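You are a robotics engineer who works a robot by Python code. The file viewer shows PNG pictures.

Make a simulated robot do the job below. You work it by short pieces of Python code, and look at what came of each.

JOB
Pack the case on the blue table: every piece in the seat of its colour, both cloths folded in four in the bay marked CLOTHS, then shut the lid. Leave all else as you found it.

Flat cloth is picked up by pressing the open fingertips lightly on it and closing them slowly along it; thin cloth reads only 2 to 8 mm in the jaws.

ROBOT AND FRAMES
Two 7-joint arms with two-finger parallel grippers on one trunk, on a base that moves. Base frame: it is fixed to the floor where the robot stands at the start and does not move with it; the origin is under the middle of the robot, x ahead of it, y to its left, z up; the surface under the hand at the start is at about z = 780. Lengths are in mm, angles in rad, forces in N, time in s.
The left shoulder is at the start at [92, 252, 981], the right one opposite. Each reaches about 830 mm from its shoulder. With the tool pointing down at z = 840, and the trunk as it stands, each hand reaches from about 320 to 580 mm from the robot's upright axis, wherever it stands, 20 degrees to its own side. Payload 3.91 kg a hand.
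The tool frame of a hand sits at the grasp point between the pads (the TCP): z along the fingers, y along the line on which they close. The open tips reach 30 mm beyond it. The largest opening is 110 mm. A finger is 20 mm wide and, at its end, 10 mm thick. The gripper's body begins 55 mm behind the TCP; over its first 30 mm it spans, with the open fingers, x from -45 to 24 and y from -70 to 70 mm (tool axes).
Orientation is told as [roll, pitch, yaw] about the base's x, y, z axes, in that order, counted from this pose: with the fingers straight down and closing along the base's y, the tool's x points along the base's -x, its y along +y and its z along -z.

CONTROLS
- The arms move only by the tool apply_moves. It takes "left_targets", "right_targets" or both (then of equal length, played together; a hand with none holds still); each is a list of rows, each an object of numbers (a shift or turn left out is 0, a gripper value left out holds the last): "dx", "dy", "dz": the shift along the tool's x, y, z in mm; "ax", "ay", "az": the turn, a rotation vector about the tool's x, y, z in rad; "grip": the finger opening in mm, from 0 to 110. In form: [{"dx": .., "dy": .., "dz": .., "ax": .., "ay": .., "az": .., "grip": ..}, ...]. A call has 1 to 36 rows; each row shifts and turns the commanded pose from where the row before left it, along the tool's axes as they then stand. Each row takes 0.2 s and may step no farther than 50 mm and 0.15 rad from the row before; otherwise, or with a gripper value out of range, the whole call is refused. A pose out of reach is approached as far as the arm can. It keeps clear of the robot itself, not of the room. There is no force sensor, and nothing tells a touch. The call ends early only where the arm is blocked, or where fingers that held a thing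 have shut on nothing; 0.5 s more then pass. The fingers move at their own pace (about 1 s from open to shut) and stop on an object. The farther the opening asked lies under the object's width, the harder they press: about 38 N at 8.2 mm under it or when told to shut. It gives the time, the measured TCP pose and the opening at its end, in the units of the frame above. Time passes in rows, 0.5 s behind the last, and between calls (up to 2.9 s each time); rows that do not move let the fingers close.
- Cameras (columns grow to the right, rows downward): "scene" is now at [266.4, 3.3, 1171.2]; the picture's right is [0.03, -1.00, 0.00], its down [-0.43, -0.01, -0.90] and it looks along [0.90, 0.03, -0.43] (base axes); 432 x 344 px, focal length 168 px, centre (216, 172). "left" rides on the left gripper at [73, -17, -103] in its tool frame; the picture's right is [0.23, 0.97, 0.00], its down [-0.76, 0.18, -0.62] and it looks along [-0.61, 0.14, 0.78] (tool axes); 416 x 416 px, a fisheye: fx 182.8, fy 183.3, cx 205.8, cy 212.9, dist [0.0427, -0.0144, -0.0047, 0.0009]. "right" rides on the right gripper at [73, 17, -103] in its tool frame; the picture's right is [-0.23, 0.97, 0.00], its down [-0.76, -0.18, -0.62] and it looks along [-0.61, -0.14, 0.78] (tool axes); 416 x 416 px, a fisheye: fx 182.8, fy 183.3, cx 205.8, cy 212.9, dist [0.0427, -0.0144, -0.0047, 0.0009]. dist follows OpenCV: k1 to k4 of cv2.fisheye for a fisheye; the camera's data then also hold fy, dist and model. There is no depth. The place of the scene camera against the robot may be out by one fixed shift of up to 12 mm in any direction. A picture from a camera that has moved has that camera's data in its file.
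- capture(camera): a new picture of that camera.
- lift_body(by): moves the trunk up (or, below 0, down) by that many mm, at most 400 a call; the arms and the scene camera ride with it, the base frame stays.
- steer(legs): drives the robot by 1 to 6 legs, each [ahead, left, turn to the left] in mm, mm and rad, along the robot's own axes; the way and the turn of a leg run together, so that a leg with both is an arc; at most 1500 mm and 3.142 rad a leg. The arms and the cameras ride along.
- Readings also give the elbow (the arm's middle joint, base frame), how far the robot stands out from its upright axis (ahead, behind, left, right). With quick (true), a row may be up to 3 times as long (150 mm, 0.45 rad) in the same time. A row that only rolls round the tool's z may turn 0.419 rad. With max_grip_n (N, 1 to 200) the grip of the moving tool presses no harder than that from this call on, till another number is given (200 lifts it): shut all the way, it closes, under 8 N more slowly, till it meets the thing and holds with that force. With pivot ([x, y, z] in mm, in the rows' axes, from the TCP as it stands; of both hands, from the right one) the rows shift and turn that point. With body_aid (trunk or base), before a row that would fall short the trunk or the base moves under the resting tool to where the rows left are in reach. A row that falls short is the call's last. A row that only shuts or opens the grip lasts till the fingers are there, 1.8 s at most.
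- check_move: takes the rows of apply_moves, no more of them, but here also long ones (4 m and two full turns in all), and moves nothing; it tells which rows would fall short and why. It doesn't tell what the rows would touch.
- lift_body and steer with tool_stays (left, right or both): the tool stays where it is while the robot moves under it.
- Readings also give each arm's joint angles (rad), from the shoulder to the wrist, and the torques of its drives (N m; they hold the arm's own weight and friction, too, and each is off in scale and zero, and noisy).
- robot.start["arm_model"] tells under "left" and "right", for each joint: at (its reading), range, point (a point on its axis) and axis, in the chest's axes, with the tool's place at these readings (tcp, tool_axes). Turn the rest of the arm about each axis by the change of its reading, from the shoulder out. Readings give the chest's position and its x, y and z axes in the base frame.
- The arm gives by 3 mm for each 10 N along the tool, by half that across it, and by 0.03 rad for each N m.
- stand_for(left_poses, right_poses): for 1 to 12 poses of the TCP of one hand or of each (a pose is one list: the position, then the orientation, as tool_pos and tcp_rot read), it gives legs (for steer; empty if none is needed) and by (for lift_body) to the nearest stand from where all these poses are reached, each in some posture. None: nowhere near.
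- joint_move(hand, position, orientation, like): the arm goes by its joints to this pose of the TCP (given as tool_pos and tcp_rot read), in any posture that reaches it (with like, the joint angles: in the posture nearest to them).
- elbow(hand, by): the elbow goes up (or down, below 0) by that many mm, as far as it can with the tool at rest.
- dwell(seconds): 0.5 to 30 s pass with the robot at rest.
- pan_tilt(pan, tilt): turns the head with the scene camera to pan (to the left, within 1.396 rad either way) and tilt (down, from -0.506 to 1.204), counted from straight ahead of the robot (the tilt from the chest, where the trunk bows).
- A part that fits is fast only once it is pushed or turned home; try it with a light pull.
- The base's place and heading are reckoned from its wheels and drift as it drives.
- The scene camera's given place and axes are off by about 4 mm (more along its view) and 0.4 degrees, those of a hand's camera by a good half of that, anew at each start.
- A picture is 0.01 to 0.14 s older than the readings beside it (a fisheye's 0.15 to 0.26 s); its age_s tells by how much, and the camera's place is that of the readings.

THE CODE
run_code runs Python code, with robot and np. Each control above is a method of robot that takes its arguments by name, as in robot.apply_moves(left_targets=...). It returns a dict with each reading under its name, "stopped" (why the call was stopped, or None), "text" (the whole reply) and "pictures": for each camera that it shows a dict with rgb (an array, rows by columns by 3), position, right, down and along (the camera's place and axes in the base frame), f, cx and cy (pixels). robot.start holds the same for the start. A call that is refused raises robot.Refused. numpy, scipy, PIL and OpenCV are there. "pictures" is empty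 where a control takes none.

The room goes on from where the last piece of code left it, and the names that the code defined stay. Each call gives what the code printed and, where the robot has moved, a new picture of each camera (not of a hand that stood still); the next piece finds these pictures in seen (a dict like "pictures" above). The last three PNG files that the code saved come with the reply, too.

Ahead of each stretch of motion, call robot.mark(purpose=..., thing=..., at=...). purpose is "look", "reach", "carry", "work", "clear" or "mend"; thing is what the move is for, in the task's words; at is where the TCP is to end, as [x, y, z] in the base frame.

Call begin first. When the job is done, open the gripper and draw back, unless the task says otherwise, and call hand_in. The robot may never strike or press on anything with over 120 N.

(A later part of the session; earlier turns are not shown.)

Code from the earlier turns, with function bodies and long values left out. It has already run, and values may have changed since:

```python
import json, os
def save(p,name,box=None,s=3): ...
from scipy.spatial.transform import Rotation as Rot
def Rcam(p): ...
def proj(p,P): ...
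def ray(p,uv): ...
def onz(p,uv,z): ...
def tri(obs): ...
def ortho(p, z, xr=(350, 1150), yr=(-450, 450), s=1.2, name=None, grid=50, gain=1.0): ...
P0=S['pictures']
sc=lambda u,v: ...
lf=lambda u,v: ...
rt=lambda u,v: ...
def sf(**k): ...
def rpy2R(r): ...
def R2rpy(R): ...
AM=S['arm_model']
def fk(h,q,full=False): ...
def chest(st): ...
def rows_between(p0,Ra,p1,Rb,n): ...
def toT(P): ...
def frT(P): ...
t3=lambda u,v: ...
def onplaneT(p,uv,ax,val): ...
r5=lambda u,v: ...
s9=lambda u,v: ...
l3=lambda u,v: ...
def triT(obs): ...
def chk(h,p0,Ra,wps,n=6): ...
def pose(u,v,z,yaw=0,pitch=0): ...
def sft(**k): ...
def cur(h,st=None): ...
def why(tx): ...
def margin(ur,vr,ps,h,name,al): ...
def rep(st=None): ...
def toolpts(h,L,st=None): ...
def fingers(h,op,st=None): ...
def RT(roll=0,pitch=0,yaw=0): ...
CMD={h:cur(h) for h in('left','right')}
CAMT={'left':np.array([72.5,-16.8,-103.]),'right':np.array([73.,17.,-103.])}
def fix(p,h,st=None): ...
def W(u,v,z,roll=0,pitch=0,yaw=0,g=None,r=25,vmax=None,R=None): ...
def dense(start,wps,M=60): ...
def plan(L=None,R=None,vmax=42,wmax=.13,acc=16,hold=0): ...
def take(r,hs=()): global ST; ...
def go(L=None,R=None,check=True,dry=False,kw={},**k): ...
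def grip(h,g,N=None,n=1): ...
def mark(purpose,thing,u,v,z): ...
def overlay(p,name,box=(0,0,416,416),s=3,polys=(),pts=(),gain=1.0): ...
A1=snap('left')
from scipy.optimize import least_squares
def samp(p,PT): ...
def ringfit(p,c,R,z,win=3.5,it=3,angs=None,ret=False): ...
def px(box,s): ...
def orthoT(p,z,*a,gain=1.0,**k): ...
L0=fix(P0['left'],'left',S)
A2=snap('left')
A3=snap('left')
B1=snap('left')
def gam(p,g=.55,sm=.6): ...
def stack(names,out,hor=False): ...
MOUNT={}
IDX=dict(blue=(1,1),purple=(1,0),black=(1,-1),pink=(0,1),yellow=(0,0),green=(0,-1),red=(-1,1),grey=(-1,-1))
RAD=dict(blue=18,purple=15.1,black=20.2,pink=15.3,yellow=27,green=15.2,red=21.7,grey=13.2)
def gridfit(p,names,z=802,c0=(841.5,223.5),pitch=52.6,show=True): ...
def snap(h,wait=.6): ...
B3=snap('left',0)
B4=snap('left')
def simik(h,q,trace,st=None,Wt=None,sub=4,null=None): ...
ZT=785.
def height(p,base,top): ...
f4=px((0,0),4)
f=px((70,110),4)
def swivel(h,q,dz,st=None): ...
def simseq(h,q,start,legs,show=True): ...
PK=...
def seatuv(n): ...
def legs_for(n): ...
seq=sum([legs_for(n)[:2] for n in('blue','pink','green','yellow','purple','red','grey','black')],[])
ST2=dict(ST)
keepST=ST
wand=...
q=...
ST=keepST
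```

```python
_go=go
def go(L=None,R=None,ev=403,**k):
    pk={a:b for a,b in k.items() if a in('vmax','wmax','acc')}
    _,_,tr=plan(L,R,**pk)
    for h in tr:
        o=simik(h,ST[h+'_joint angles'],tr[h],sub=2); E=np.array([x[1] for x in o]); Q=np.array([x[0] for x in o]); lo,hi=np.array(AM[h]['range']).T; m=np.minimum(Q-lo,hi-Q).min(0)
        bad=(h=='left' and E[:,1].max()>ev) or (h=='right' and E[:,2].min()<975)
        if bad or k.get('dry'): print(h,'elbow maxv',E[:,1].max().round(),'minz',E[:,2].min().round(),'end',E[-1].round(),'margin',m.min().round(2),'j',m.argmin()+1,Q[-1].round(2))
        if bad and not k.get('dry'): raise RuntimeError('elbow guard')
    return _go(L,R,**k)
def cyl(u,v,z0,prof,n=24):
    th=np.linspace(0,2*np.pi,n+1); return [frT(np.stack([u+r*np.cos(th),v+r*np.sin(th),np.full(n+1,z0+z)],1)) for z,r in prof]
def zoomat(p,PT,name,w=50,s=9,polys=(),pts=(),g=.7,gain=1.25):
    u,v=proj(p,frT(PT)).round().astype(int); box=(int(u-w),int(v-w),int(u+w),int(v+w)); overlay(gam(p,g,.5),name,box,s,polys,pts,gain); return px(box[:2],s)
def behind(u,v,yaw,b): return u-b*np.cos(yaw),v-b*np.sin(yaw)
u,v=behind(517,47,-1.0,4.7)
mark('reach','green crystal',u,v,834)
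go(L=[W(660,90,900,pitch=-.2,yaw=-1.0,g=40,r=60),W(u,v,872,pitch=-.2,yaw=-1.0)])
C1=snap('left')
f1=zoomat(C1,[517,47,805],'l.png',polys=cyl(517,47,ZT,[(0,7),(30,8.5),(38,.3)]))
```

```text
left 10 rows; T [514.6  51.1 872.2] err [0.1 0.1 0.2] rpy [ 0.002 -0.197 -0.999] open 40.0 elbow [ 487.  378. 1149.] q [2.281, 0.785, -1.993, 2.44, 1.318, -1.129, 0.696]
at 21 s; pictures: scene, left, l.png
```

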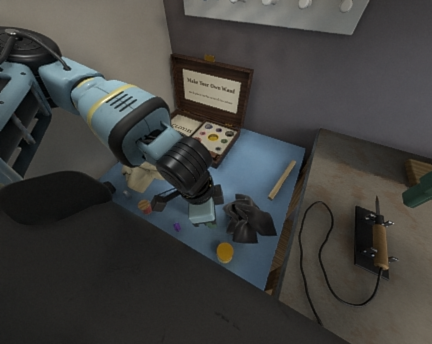

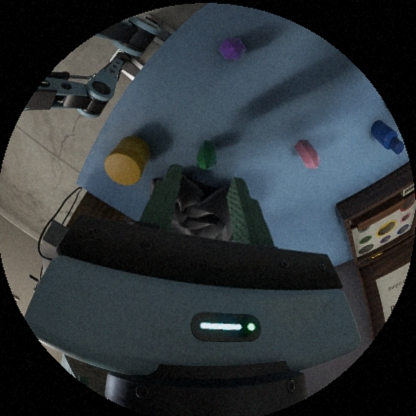

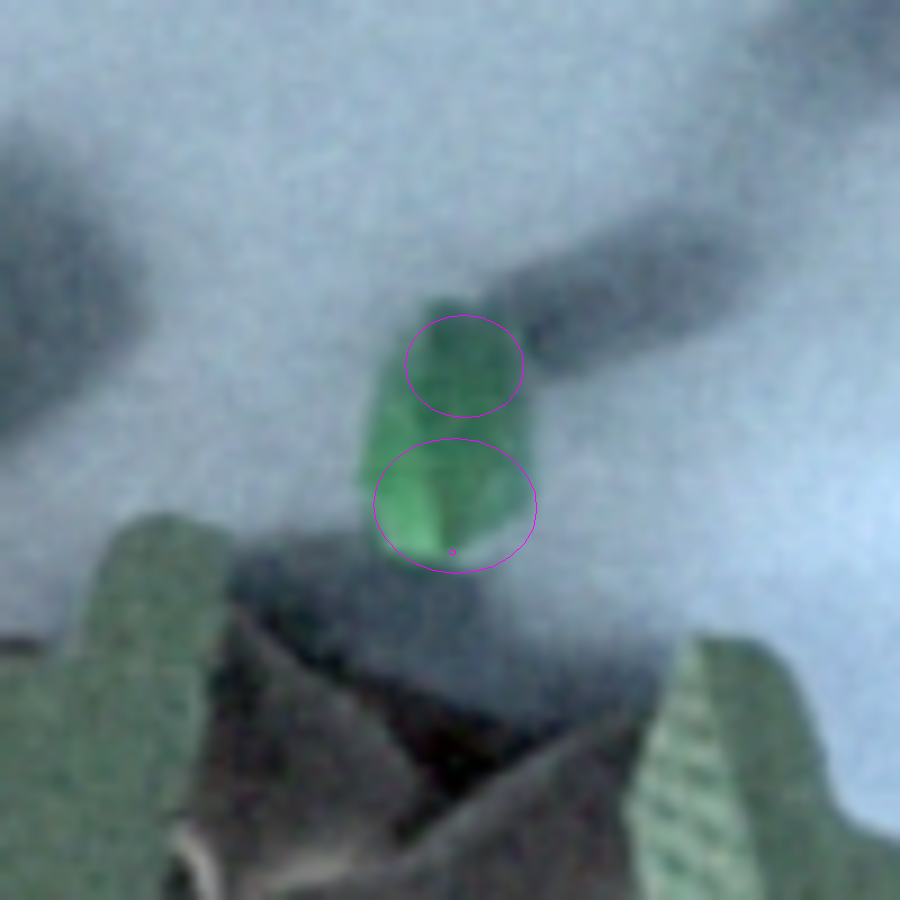

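```python
u,v=behind(515.4,47.7,-1.0,4.7)
go(L=[W(u,v,834.4,pitch=-.2,yaw=-1.0)],acc=10)
C2=snap('left',.4)
grip('left',0,N=15)
C3=snap('left',.3)
f2=zoomat(C2,[515.4,47.7,805],'a.png',w=35,polys=cyl(515.4,47.7,ZT,[(0,7),(28,8.5),(38,.3)]))
f3=zoomat(C3,[515.4,47.7,805],'b.png',w=35,polys=cyl(515.4,47.7,ZT,[(0,7),(28,8.5),(38,.3)]))
stack(['a.png','b.png'],'l.png',True)
```

```text
left 4 rows; T [513.2  51.6 834.1] err [ 0.4 -0.  -0.3] rpy [-0.    -0.197 -1.001] open 40.0 elbow [ 492.  374. 1123.] q [2.182, 0.771, -2.039, 2.41, 1.183, -1.101, 0.721]
open [17.9] None
at 23 s; pictures: scene, left, l.png
```

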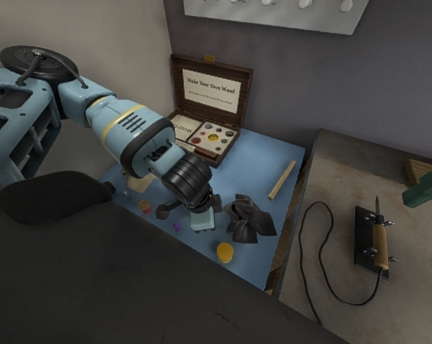

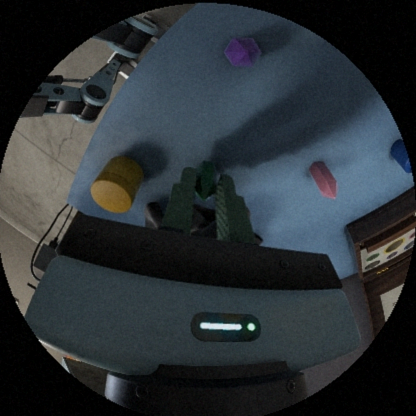

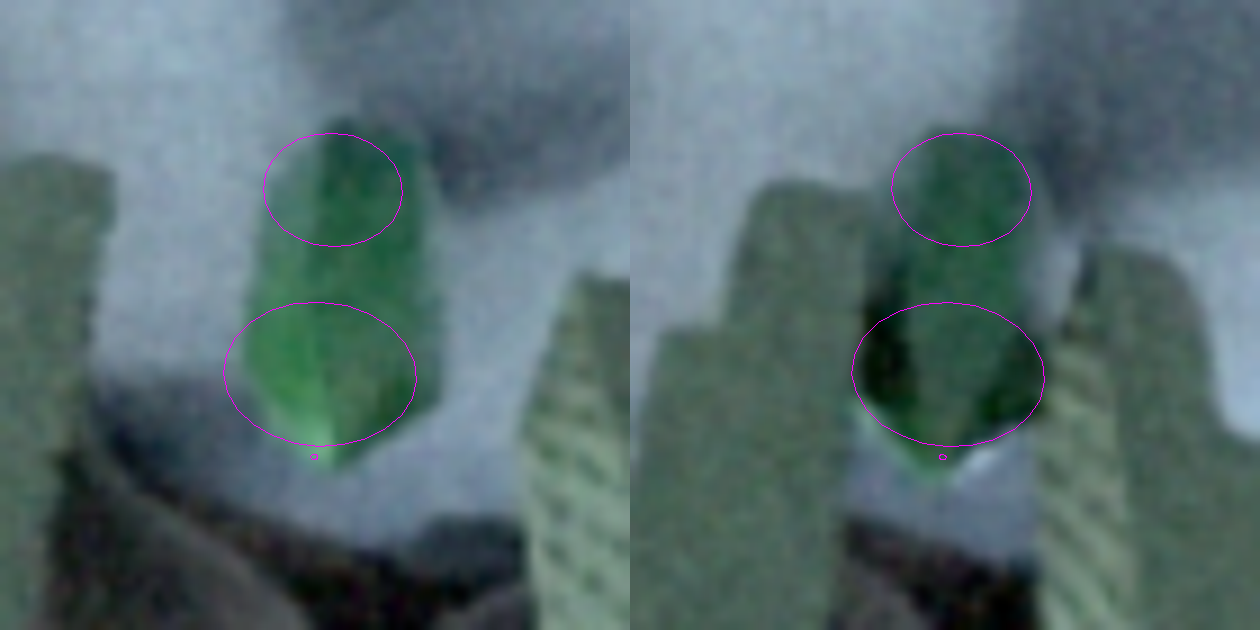

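```python
ZI=806.5
def hold(u,v,z=None):
    global HB
    t,R=cur('left'); HB=(frT([u,v,ZT if z is None else z])-t)@R; HB[1]=0; print('base in tool',HB.round(1))
def tcp_for(u,v,z,roll=0,pitch=0,yaw=0): return toT(frT([u,v,z])-RT(roll,pitch,yaw)@HB)
def WB(u,v,z,roll=0,pitch=0,yaw=0,**k): return W(*tcp_for(u,v,z,roll,pitch,yaw),roll,pitch,yaw,**k)
def seatcheck(n,prof,names,p=None,name='l.png'):
    p=p or snap('left',.5); x,cam=gridfit(p,names,z=ZI,c0=(838.7,220.5),pitch=52,show=False)
    c,R,e,k=ringfit(p,x[:2]+x[2]*np.array(IDX[n]),RAD[n],ZI); b=toT(p['tcp']+p['R']@HB)
    print('ring',c.round(1),round(R,1),round(e,2),'grid',(x[:2]+x[2]*np.array(IDX[n])).round(1),'plane z',round(cam[2]-(cam[2]-ZI)*52.15/x[2],1),'piece base',b.round(1))
    zoomat(p,[c[0],c[1],ZI+14],name,w=50,polys=cyl(b[0],b[1],b[2],prof)+cyl(c[0],c[1],ZI,[(0,R),(0,R-4.3)]))
    return p
hold(515.4,47.7)
su,sv=seatuv('green'); mark('carry','green crystal',*tcp_for(su,sv,791,pitch=-.2))
go(L=[WB(515.4,47.7,850,pitch=-.2,yaw=-1.0),WB(700,110,858,pitch=-.2,yaw=-.4,r=60),WB(su,sv,850,pitch=-.2),WB(su,sv,817,pitch=-.2)])
D1=seatcheck('green',[(0,7),(28,8.5),(40,.3)],['red','yellow','blue','purple','grey','green'])
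```

```text
base in tool [ 5.2  0.  49. ]
left 13 rows; T [834.1 168.7 865.4] err [ 0.   0.2 -0.7] rpy [ 0.002 -0.202  0.001] open 17.9 elbow [ 532.  312. 1123.] q [2.147, 0.555, -1.908, 1.176, 1.621, -1.155, 0.641]
centre [838.3 219. ] pitch 51.12 ang -0.0061 rms 0.38 n 6 cam [742.4 151.6 951.7]
ring [838.  168.3] 14.8 0.23 grid [838.3 167.8] plane z 803.6 piece base [838.8 168.8 816.3]
at 26 s; pictures: scene, left, l.png
```

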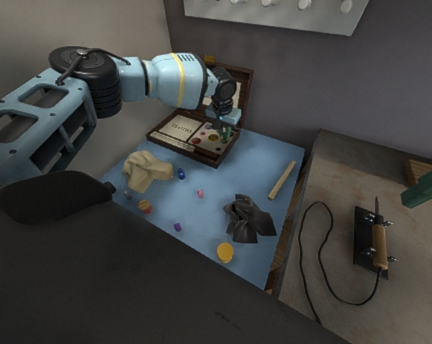

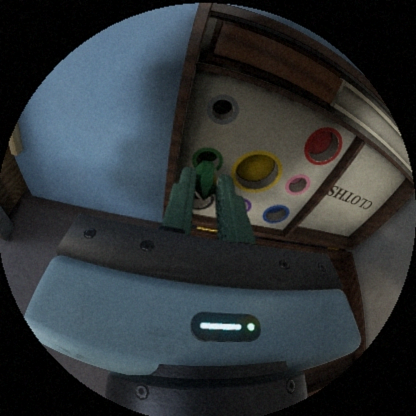

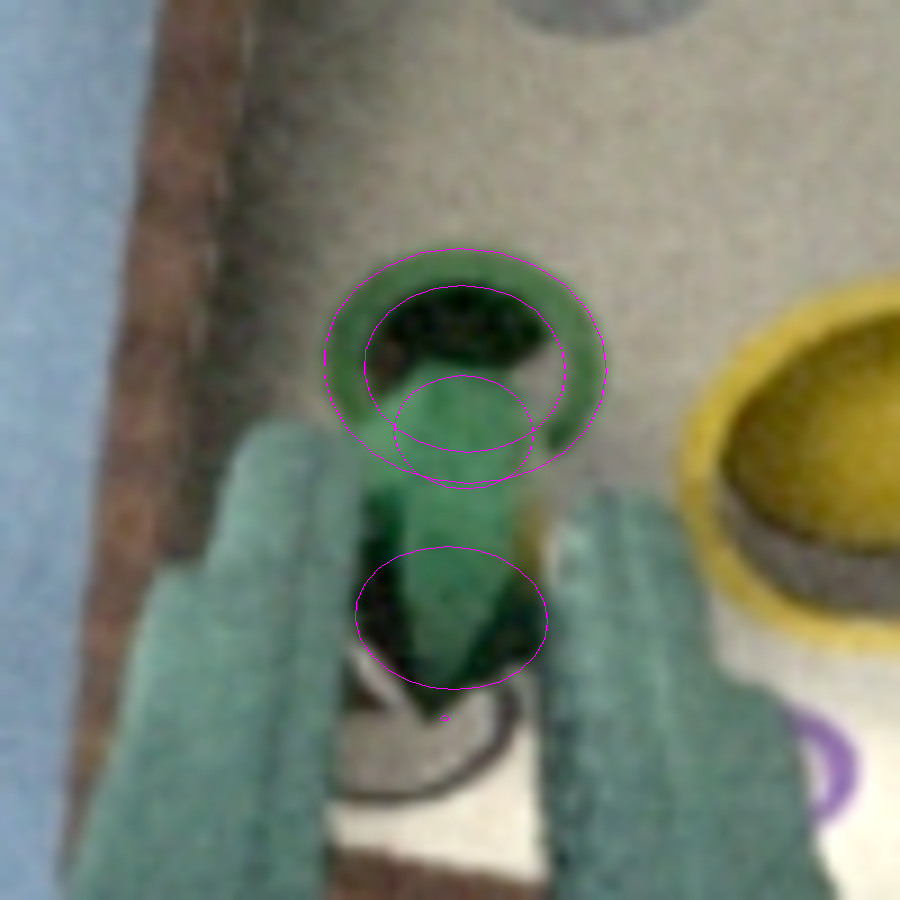

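```python
go(L=[WB(840.2,169.3,808,pitch=-.2,r=3),WB(840.2,169.3,790,pitch=-.2)],acc=6,vmax=14)
print(ST['left_joint torques'])
D2=seatcheck('green',[(0,7),(28,8.5),(40,.3)],['red','yellow','blue','grey'])
```

```text
left 4 rows; T [833.7 169.2 845.1] err [-1.8 -0.1  6. ] rpy [ 0.    -0.204  0.001] open 18.2 elbow [ 534.  309. 1114.] q [2.126, 0.543, -1.937, 1.159, 1.627, -1.112, 0.635]
[13.86, 0.63, 4.4, -0.14, -0.58, 0.64, 0.13]
centre [836.6 217.7] pitch 50.89 ang -0.003 rms 0.0 n 2 cam [741.9 152.4 931.3]
ring [836.3 168.2] 14.9 0.4 grid [836.6 166.8] plane z 803.4 piece base [838.6 169.2 796. ]
at 27 s; pictures: scene, left, l.png
```

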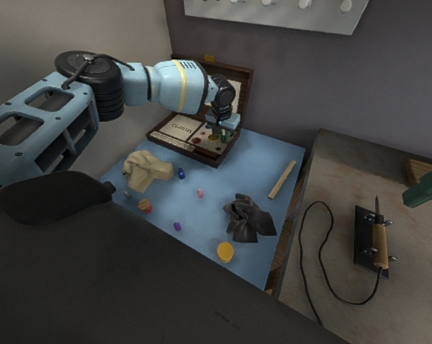

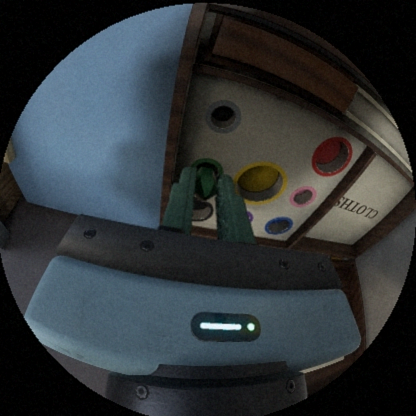

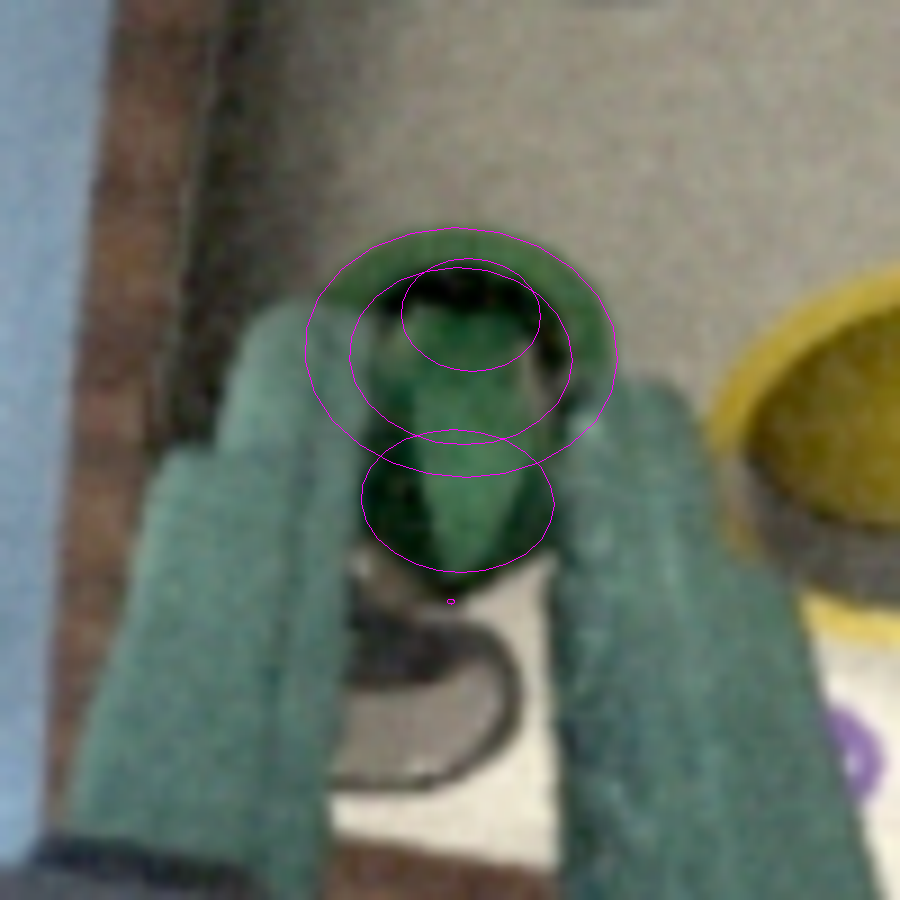

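```python
mark('clear','green crystal',834,169,895)
go(L=[W(834,169.2,845.2,pitch=-.2)])
grip('left',28)
go(L=[W(834,169.2,890,pitch=-.2,g=34)])
D3=snap('left',.4)
gridfit(D3,['red','yellow','blue','grey','black','purple'],z=ZI,c0=(838.7,220.5),pitch=52,show=False)
zoomat(D3,[839,168,815],'l.png',w=45,polys=cyl(839,168.5,793,[(0,7),(28,8.5),(40,.3)]))
f=zoomat(C3,[463,-15,805],'a.png',w=40,s=8,polys=cyl(463,-15,ZT,[(0,20.5),(33,20.5)])); f=zoomat(C1,[463,-15,805],'b.png',w=40,s=8,polys=cyl(463,-15,ZT,[(0,20.5),(33,20.5)])); stack(['a.png','b.png'],'l2.png',True)
```

```text
left 1 rows; T [833.8 169.2 845.1] err [-0.2 -0.  -0.1] rpy [ 0.002 -0.2    0.001] open 17.9 elbow [ 533.  310. 1114.] q [2.129, 0.546, -1.936, 1.166, 1.625, -1.117, 0.641]
open [28.2] None
left 3 rows; T [833.6 169.5 889.6] err [-0.4  0.3 -0.4] rpy [ 0.002 -0.2    0.001] open 33.9 elbow [ 530.  315. 1134.] q [2.192, 0.565, -1.899, 1.194, 1.639, -1.199, 0.637]
centre [841.8 222.5] pitch 53.27 ang -0.0042 rms 0.29 n 4 cam [742.1 152.4 976.1]
at 29 s; pictures: scene, left, l.png, l2.png
```

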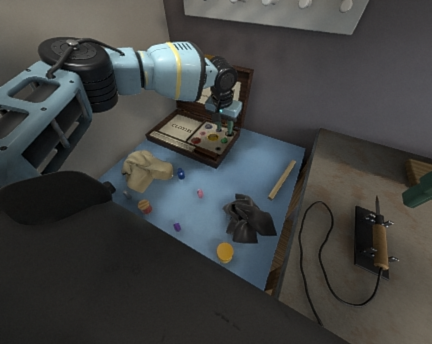

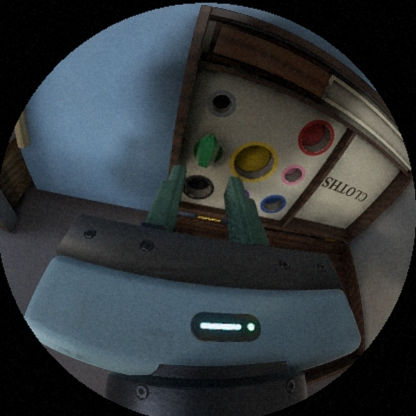

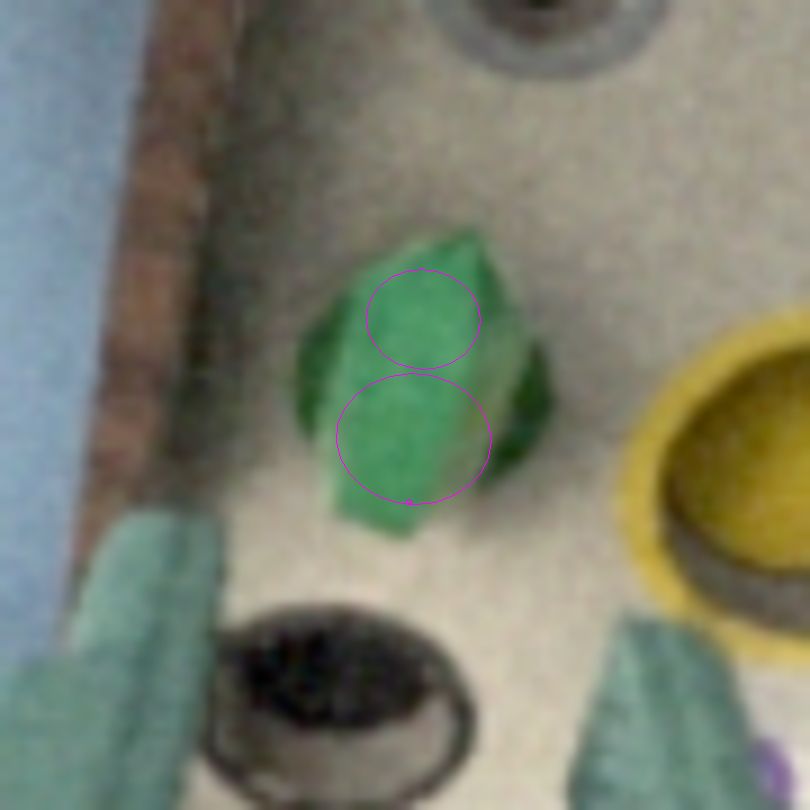

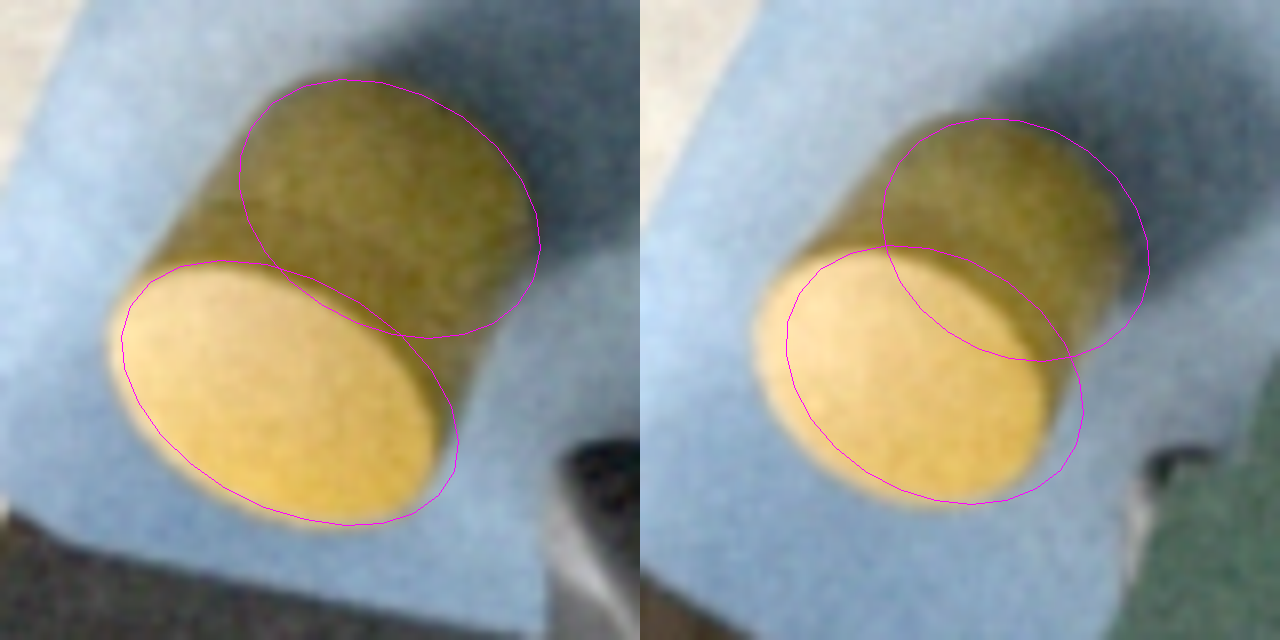

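```python
r=robot.capture(camera='left'); print(r['taken'],r['pictures']['left']['age_s'])
D4=fix(r['pictures']['left'],'left'); print(np.abs(D4['rgb'].astype(int)-D3['rgb']).mean(), np.abs(D4['rgb'].astype(int)-seen['left']['rgb']).mean())
for p in(D3,D4,fix(seen['left'],'left')):
    gridfit(p,['red','yellow','blue','grey','black'],z=ZI,c0=(840,221.5),pitch=52.5,show=False); print(p['age_s'])
print(open('now.json').read()[:600]); print(os.listdir('pics')[-10:])
zoomat(D4,[839,168,815],'l.png',w=35,s=12)
overlay(gam(seen['scene'],.8,0),'s.png',(195,110,255,170),14)
```

```text
0.248
2.7277220475838266 2.9927846092209074
centre [841.9 222.4] pitch 53.31 ang -0.006 rms 0.29 n 5 cam [742.1 152.4 976.1]
0.248
centre [841.9 222.4] pitch 53.26 ang -0.0058 rms 0.29 n 5 cam [742.1 152.4 976.1]
0.248
centre [841.9 222.4] pitch 53.3 ang -0.0059 rms 0.28 n 5 cam [742.1 152.4 976.1]
0.248
{"scene": "pics/193_scene", "right": "pics/193_right", "left": "pics/193_left"}
['140_scene.json', '144_right.json', '061_scene.png', '001_scene.json', '168_right.png', '000_right.json', '161_left.json', '019_scene.png', '061_left.png', '017_right.png']
at 29 s; pictures: l.png, s.png
```

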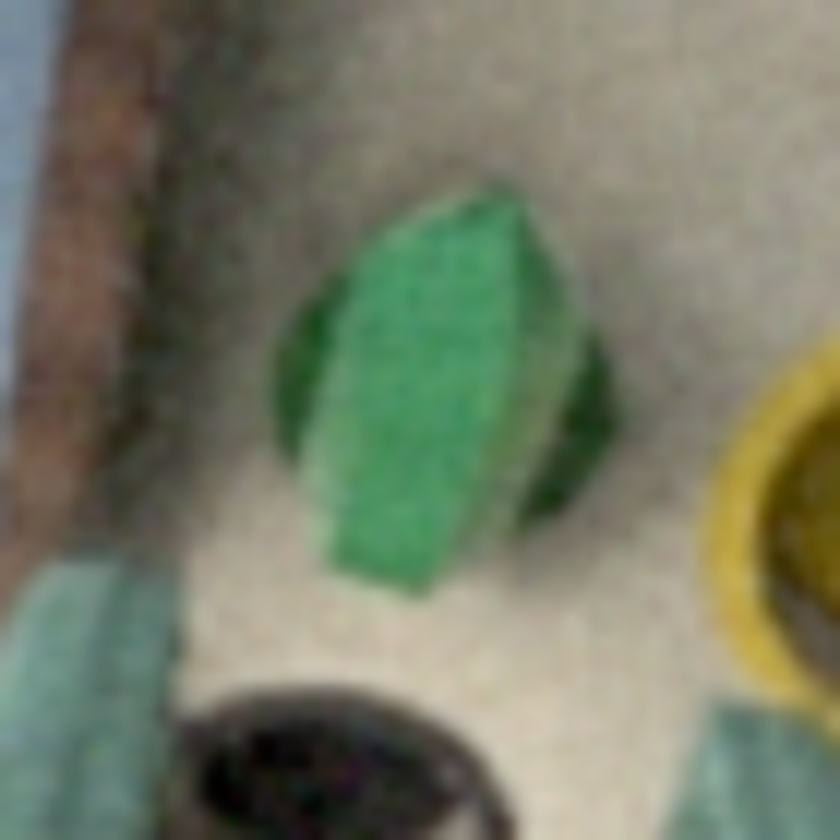

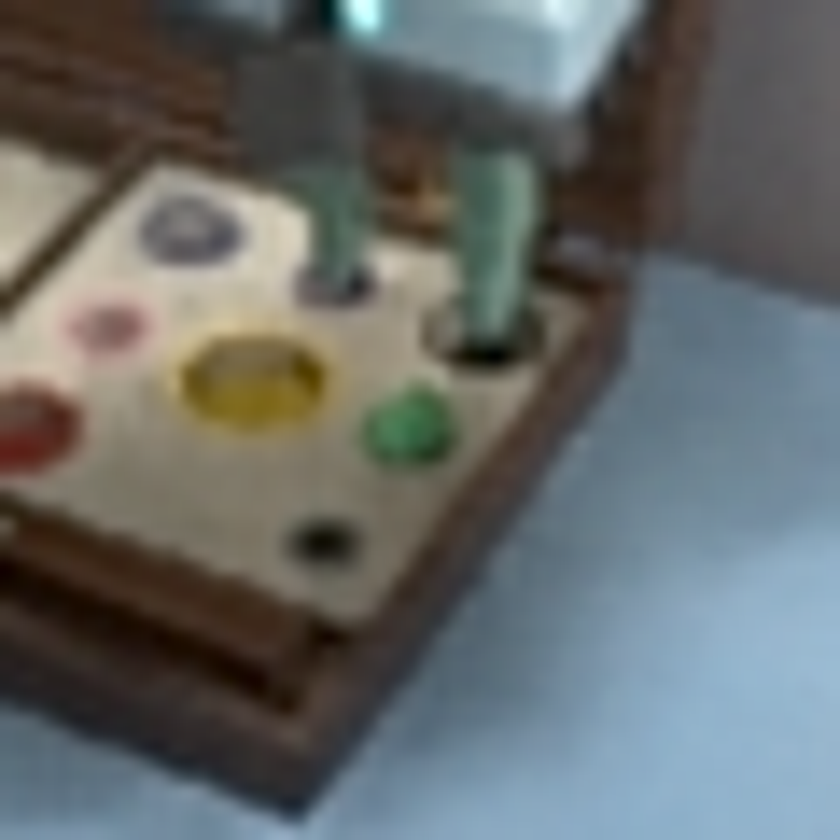

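```python
GC=np.array([839.,221.]); GP=52.15; ZI=806.5
def seatuv(n): return GC+GP*np.array(IDX[n])
def pnp(p,names,it=3,show=True,prior=1.0):
    q=dict(p); c0=p['position'].copy(); R0_=Rcam(p); x=np.zeros(6); pv=p['tcp']
    def mk(x):
        q=dict(p); Rd=Rot.from_rotvec(x[3:]).as_matrix(); q['position']=pv+Rd@(c0-pv)+x[:3]
        q['right'],q['down'],q['along']=R0_@Rd.T; q['tcp']=pv+x[:3]; q['R']=Rd@p['R']; return q
    for k in range(it):
        obs=[]
        for n in names:
            s=seatuv(n); c,R,e,m=ringfit(q,s,RAD[n],ZI,win=4.5 if k==0 else 2.8,it=3)
            if e<.45 and abs(R-RAD[n])<(1.3 if k==0 else .7): obs.append((n,proj(q,frT([*c,ZI])),R))
        def res(x):
            q=mk(x); return np.r_[np.concatenate([toT(onz(q,uv,ZI))[:2]-seatuv(n) for n,uv,_ in obs])/.25,x[3:]/(.006*prior),x[:3]/8]
        f=least_squares(res,x); x=f.x; q=mk(x)
    if show: print('pnp shift',toT(x[:3]).round(1),'rot',toT(x[3:]).round(4),'rms',(np.sqrt(np.mean(f.fun[:-6]**2))*.25).round(2),[(n,round(R-RAD[n],1)) for n,_,R in obs])
    return q
Q={}
for nm,p,ns in(('A1',A1,list(IDX)),('A2',A2,['yellow','green','purple','blue','grey','black']),('A3',A3,['yellow','green','purple','blue','grey','black']),('B1',B1,['red','yellow','blue','purple','green','black']),('B3',B3,['red','blue','purple','green','black']),('B4',B4,['red','blue','purple','green','black','grey']),('D1',D1,['red','yellow','blue','purple','grey','green']),('D2',D2,['red','yellow','blue','grey','green']),('D4',D4,['red','yellow','blue','grey','black','green'])):
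    print(nm,end=' '); Q[nm]=pnp(p,ns)
sc=seen['scene']; s14=px((195,110),14)
off=np.mean([np.array(s14(*uv))-proj(sc,frT([*seatuv(n),ZI])) for n,uv in dict(yellow=(255,385),grey=(325,542),blue=(190,232),pink=(107,328)).items()],0); print(off)
u,v=proj(D4,frT([839,168,815])).round(); f=px((u-35,v-35),12)
for nm,a,b in(('tip',(500,185),(410,432)),('tip',(500,185),(410,455)),('base',(380,585),(420,388))):
    print(nm,triT([(Q['D4'],f(*a)),(sc,np.array(s14(*b))-off)]))
orthoT(gam(Q['D4'],.7),812,(805,875),(135,205),10,'l.png',gain=1.2,grid=10)
```

```text
A1 pnp shift [ 0.2 -0.4  1.8] rot [0.006 0.009 0.006] rms 0.15 [('blue', np.float64(-0.1)), ('purple', np.float64(-0.2)), ('black', np.float64(-0.3)), ('pink', np.float64(-0.1)), ('yellow', np.float64(-0.3)), ('green', np.float64(-0.2)), ('red', np.float64(-0.1)), ('grey', np.float64(-0.1))]
A2 pnp shift [1.6 1.3 1.4] rot [0.004 0.006 0.007] rms 0.21 [('yellow', np.float64(-0.4)), ('green', np.float64(-0.2)), ('purple', np.float64(-0.2)), ('blue', np.float64(0.0)), ('grey', np.float64(-0.2)), ('black', np.float64(0.3))]
A3 pnp shift [1.3 0.3 0.3] rot [0.003 0.009 0.007] rms 0.13 [('yellow', np.float64(0.0)), ('green', np.float64(-0.2)), ('purple', np.float64(-0.1)), ('blue', np.float64(0.1)), ('grey', np.float64(-0.1)), ('black', np.float64(-0.3))]
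B1 pnp shift [-3.4 -2.5  7.1] rot [-0.007  0.009  0.003] rms 0.12 [('red', np.float64(-0.2)), ('yellow', np.float64(-0.3)), ('blue', np.float64(-0.0)), ('purple', np.float64(-0.1)), ('green', np.float64(-0.1)), ('black', np.float64(-0.2))]
B3 pnp shift [-3.1 -2.7  2.2] rot [-0.008  0.013  0.002] rms 0.12 [('red', np.float64(-0.2)), ('blue', np.float64(0.0)), ('purple', np.float64(-0.1)), ('green', np.float64(-0.1)), ('black', np.float64(-0.3))]
B4 pnp shift [-2.4 -2.5  2.1] rot [-0.006  0.015  0.003] rms 0.14 [('red', np.float64(-0.2)), ('blue', np.float64(-0.1)), ('purple', np.float64(-0.1)), ('green', np.float64(-0.2)), ('black', np.float64(-0.2)), ('grey', np.float64(-0.2))]
D1 pnp shift [-0.1  0.1  2.8] rot [0.006 0.011 0.009] rms 0.19 [('red', np.float64(-0.1)), ('yellow', np.float64(-0.4)), ('blue', np.float64(-0.1)), ('purple', np.float64(0.2)), ('grey', np.float64(-0.2)), ('green', np.float64(-0.2))]
D2 pnp shift [0.4 0.  3.9] rot [0.005 0.007 0.009] rms 0.15 [('red', np.float64(-0.1)), ('yellow', np.float64(-0.5)), ('blue', np.float64(-0.0)), ('grey', np.float64(-0.2)), ('green', np.float64(-0.0))]
D4 pnp shift [-0.  -0.5 -3.4] rot [0.004 0.007 0.007] rms 0.2 [('red', np.float64(-0.1)), ('yellow', np.float64(-0.3)), ('blue', np.float64(-0.1)), ('grey', np.float64(-0.1)), ('black', np.float64(-0.5)), ('green', np.float64(-0.2))]
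[0.06  0.016]
tip (array([808.8, 161.3, 832.9]), [[-6.2, 2.1], [-1.4, 0.2]])
tip (array([814.5, 163.2, 819.4]), [[-5.1, 1.8], [-1.2, 0.2]])
base (array([847.2, 168.2, 819.9]), [[2.1, -1.6], [0.6, -0.3]])
at 29 s; pictures: l.png
```

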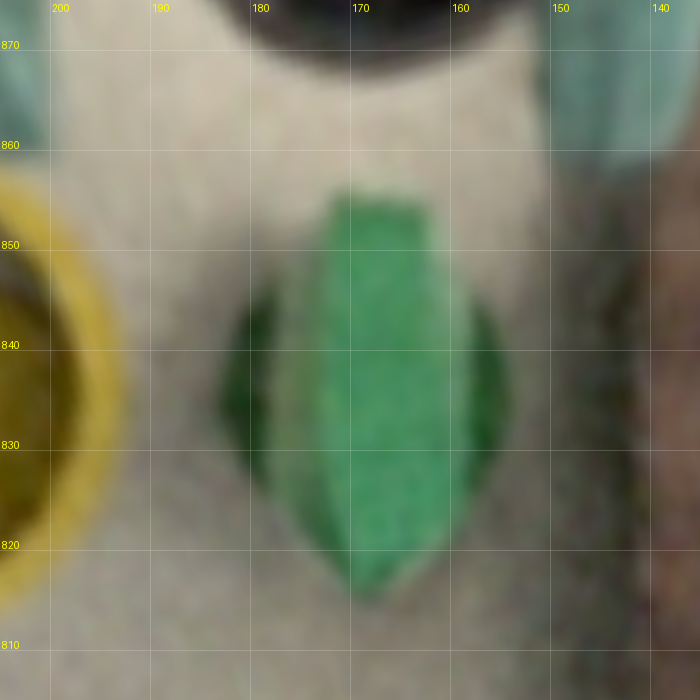

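```python
r=robot.capture(camera='left'); p=r['pictures']['left']
print(toT(p['position']),toT(D4['position']))
for nm,p_ in(('D1',D1),('D2',D2),('C1',C1),('C2',C2),('C3',C3),('B1',B1),('B3',B3),('B4',B4),('A1',A1),('A3',A3),('D4',D4)):
    print(nm,Rot.from_matrix((Rcam(p_)@p_['R']).T@MOUNT['left'][1]).as_rotvec().round(4))
f1=zoomat(C1,[459,131,805],'a.png',w=25,s=12,polys=cyl(459,131,ZT,[(0,8),(28,9.5),(38,.3)]))
f2=zoomat(C2,[459,131,805],'b.png',w=25,s=12,polys=cyl(459,131,ZT,[(0,8),(28,9.5),(38,.3)]))
stack(['a.png','b.png'],'l.png',True)
g1=zoomat(C1,[583,130,805],'a.png',w=25,s=12,polys=cyl(583,130,ZT,[(0,7),(28,8),(38,.3)]))
g2=zoomat(C2,[583,130,805],'b.png',w=25,s=12,polys=cyl(583,130,ZT,[(0,7),(28,8),(38,.3)]))
stack(['a.png','b.png'],'l2.png',True)
for nm,p_ in(('a',C3),('b',D1),('c',D2)): overlay(gam(p_,.6,.4),nm+'.png',(186,145,228,210),10,gain=1.4)
stack(['a.png','b.png','c.png'],'l3.png',True)
```

```text
[740.243 152.758 976.2  ] [742.121 152.435 976.11 ]
D1 [ 0.001 -0.    -0.   ]
D2 [-0. -0. -0.]
C1 [0.001 0.    0.001]
C2 [0.    0.001 0.   ]
C3 [-0.     0.001  0.   ]
B1 [0.    0.003 0.001]
B3 [0.001 0.001 0.001]
B4 [ 0.001  0.001 -0.   ]
A1 [0. 0. 0.]
A3 [-0.    -0.001  0.   ]
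D4 [ 0.001 -0.001 -0.   ]
at 29 s; pictures: l.png, l2.png, l3.png
```

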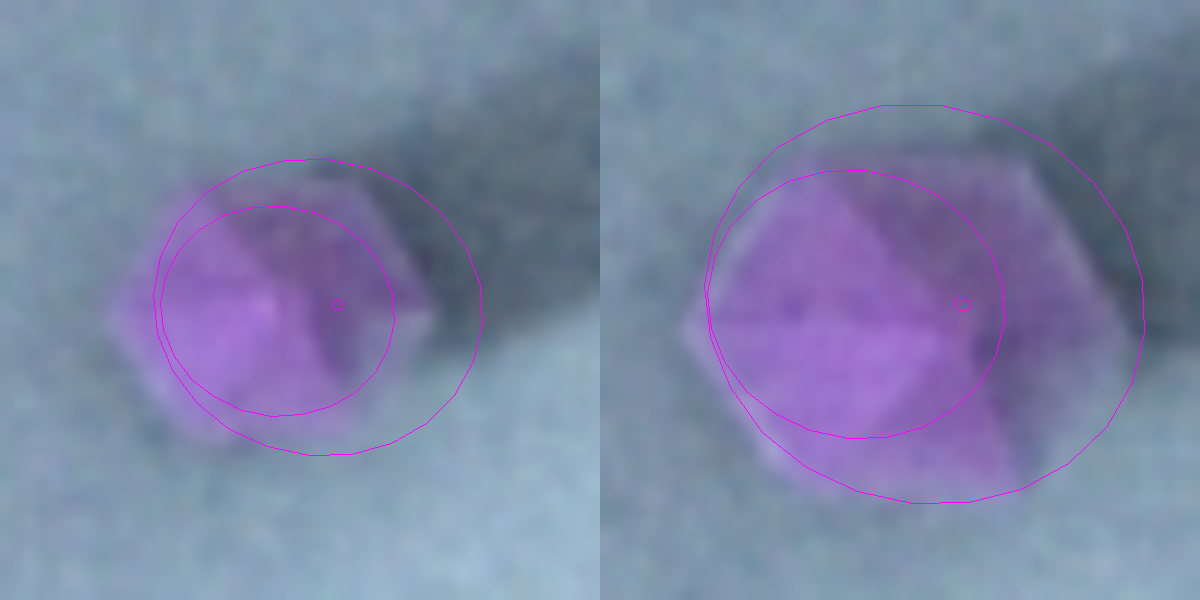

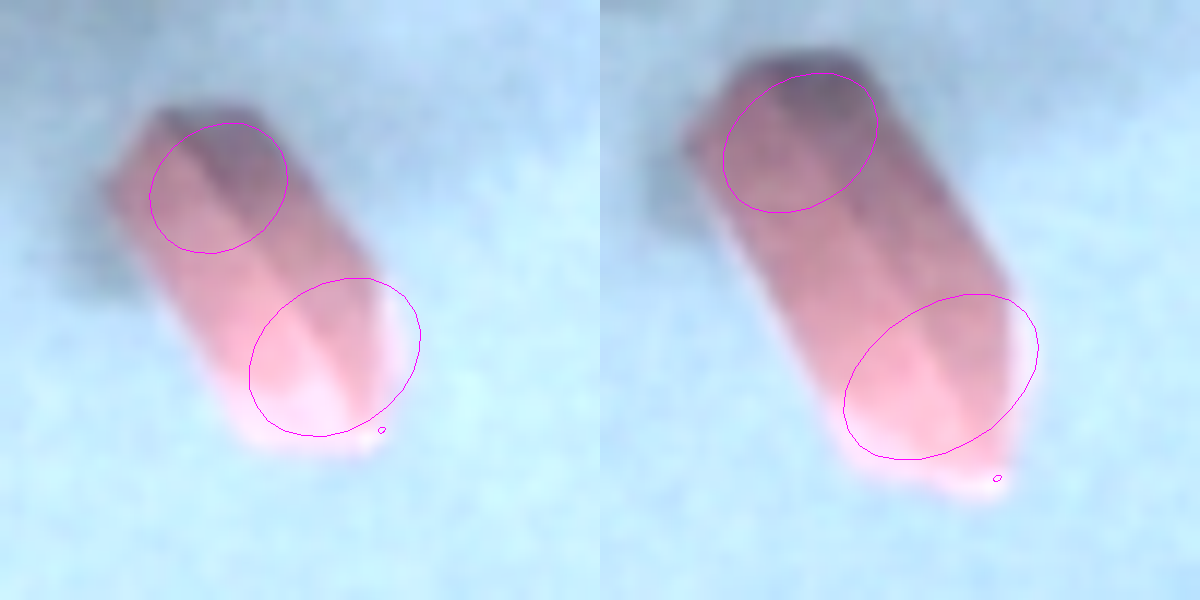

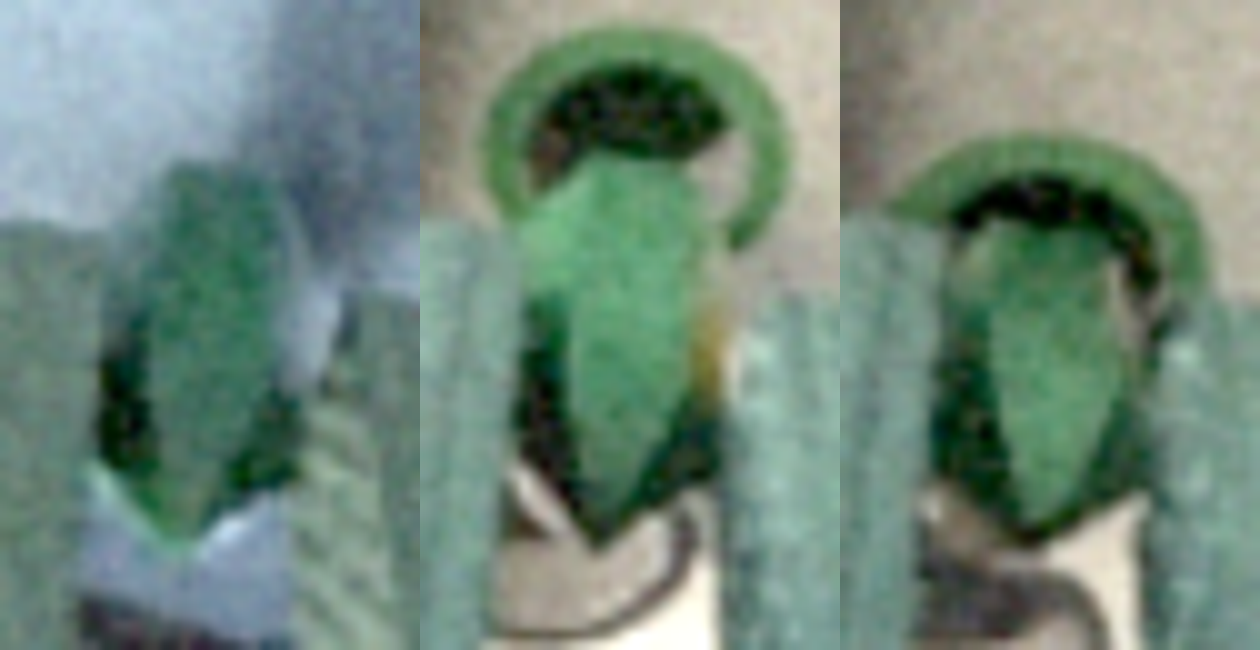

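```python
def vcam(h,w):
    p=dict(P0[h]); p['position']=w['p']+w['R']@CAMT[h]; p['right'],p['down'],p['along']=MOUNT[h][1]@w['R'].T; return p
for w in(W(860,15,935,pitch=-1.15,yaw=.75),W(865,10,925,pitch=-1.0,yaw=.8)):
    p=vcam('right',w); print('cam',toT(p['position']).round(),'wrist',toT(w['p']-190*w['R'][:,2]).round(),{n:proj(p,frT([*seatuv(n),825])).round().tolist() for n in IDX})
    go(R=[W(720,-150,1020,pitch=-.6,yaw=.4,g=20,r=100),w],dry=True)
```

```text
cam [758. -57. 910.] wrist [ 733. -103. 1013.] {'blue': [295.0, 106.0], 'purple': [281.0, 101.0], 'black': [263.0, 96.0], 'pink': [321.0, 99.0], 'yellow': [311.0, 92.0], 'green': [296.0, 83.0], 'red': [350.0, 93.0], 'grey': [335.0, 72.0]}
right elbow maxv -354.0 minz 1060.0 end [ 560. -354. 1060.] margin 0.27 j 6 [ 1.93  0.12 -1.65  1.18 -2.46  0.41 -2.26]
14 rows; every row is in reach
cam [765. -69. 919.] wrist [ 754. -105. 1028.] {'blue': [294.0, 130.0], 'purple': [282.0, 125.0], 'black': [266.0, 119.0], 'pink': [319.0, 122.0], 'yellow': [310.0, 115.0], 'green': [297.0, 107.0], 'red': [346.0, 114.0], 'grey': [333.0, 94.0]}
right elbow maxv -342.0 minz 1073.0 end [ 562. -342. 1073.] margin 0.27 j 6 [ 1.98  0.09 -1.67  1.08 -1.97  0.46 -2.71]
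14 rows; every row is in reach
at 29 s; pictures: scene
```

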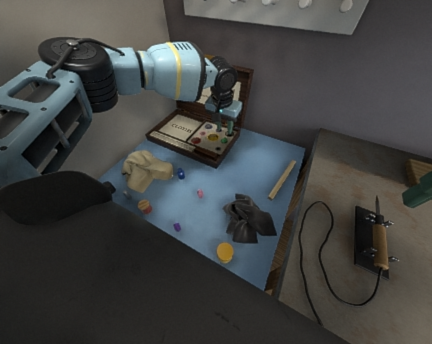

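```python
mark('look','side view of the pieces over their seats',860,15,935)
go(R=[W(720,-150,1030,pitch=-.6,yaw=.4,g=20,r=100),W(860,15,935,pitch=-1.15,yaw=.75)])
E1=snap('right')
fE=zoomat(E1,[839,200,815],'r.png',w=65,s=8,polys=sum([cyl(*seatuv(n),ZI,[(0,RAD[n])]) for n in IDX],[]))
```

```text
right 14 rows; T [859.   14.9 935.3] err [-1.  -0.1  0.3] rpy [-0.007 -1.149  0.759] open 20.5 elbow [ 560. -356. 1058.] q [1.929, 0.124, -1.641, 1.187, -2.456, 0.417, -2.276]
at 33 s; pictures: scene, right, r.png
```

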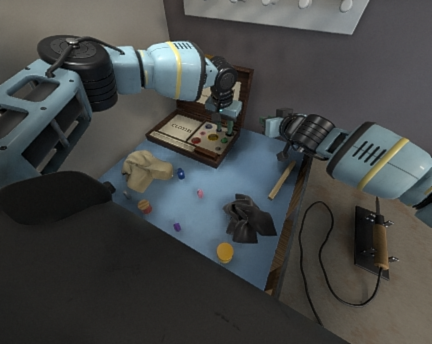

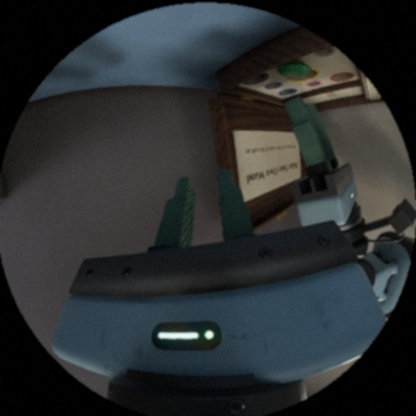

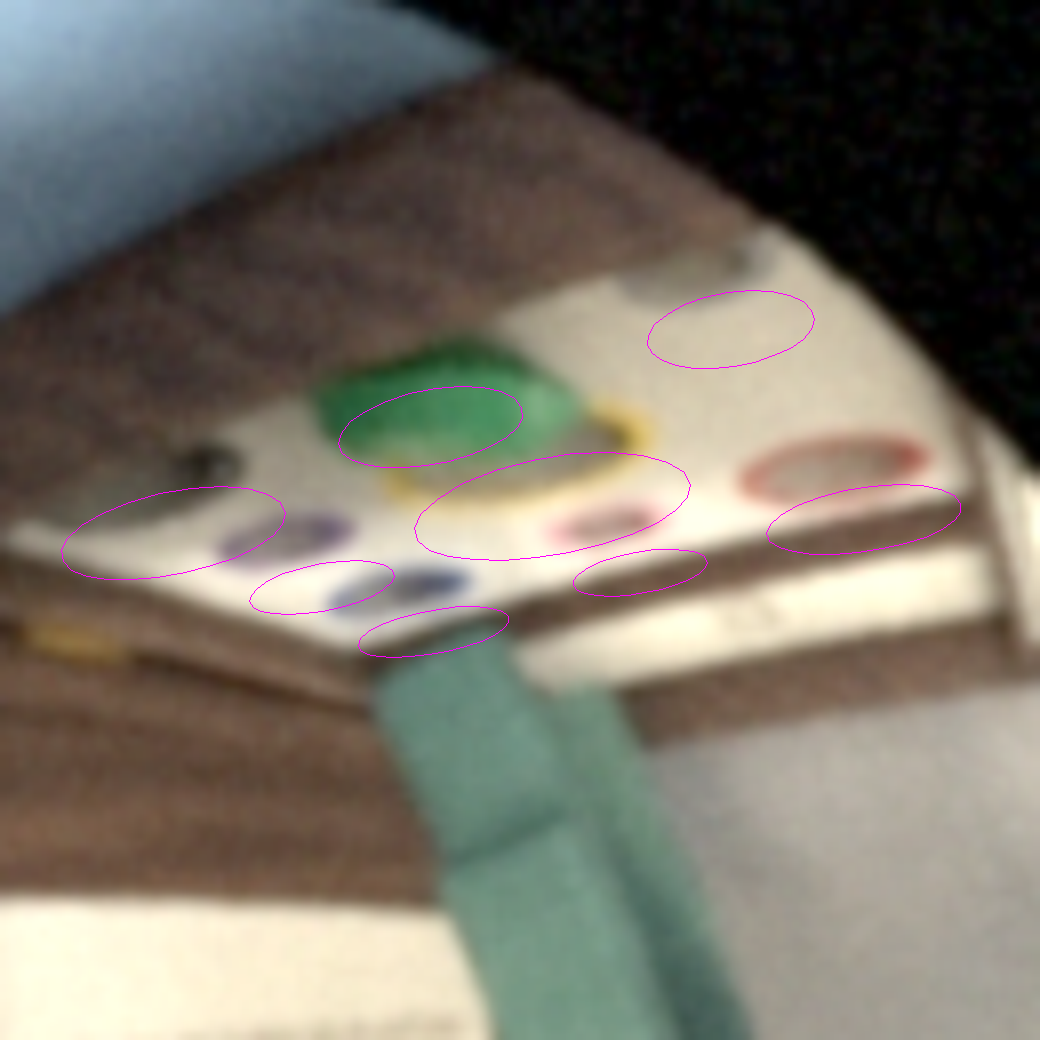

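```python
r=robot.dwell(seconds=.5); ST=r; rep()
E2=snap('right',0); D5=snap('left',0)
Q['D5']=pnp(D5,['red','yellow','blue','grey','black','green'])
fE=zoomat(E2,[839,200,815],'r.png',w=65,s=8,polys=sum([cyl(*seatuv(n),ZI,[(0,RAD[n])]) for n in IDX],[])+fingers('left',34))
```

```text
left T [833.8 169.5 889.5] rpy [ 0.002 -0.2    0.001] open 33.9 elbow [ 530.  315. 1136.] q [2.201, 0.562, -1.915, 1.194, 1.651, -1.19, 0.635]
right T [859.3  14.8 935. ] rpy [-0.005 -1.148  0.755] open 20.5 elbow [ 559. -355. 1057.] q [1.927, 0.124, -1.639, 1.187, -2.457, 0.417, -2.274]
base [162.3 -87.9] -0.008 chest [ 214.  -89. 1119.] t 33.2 stopped None
pnp shift [ 0.2 -0.4  1.3] rot [0.003 0.012 0.007] rms 0.2 [('red', np.float64(-0.1)), ('yellow', np.float64(-0.3)), ('blue', np.float64(-0.1)), ('grey', np.float64(-0.2)), ('black', np.float64(-0.5)), ('green', np.float64(-0.1))]
at 33 s; pictures: scene, r.png
```

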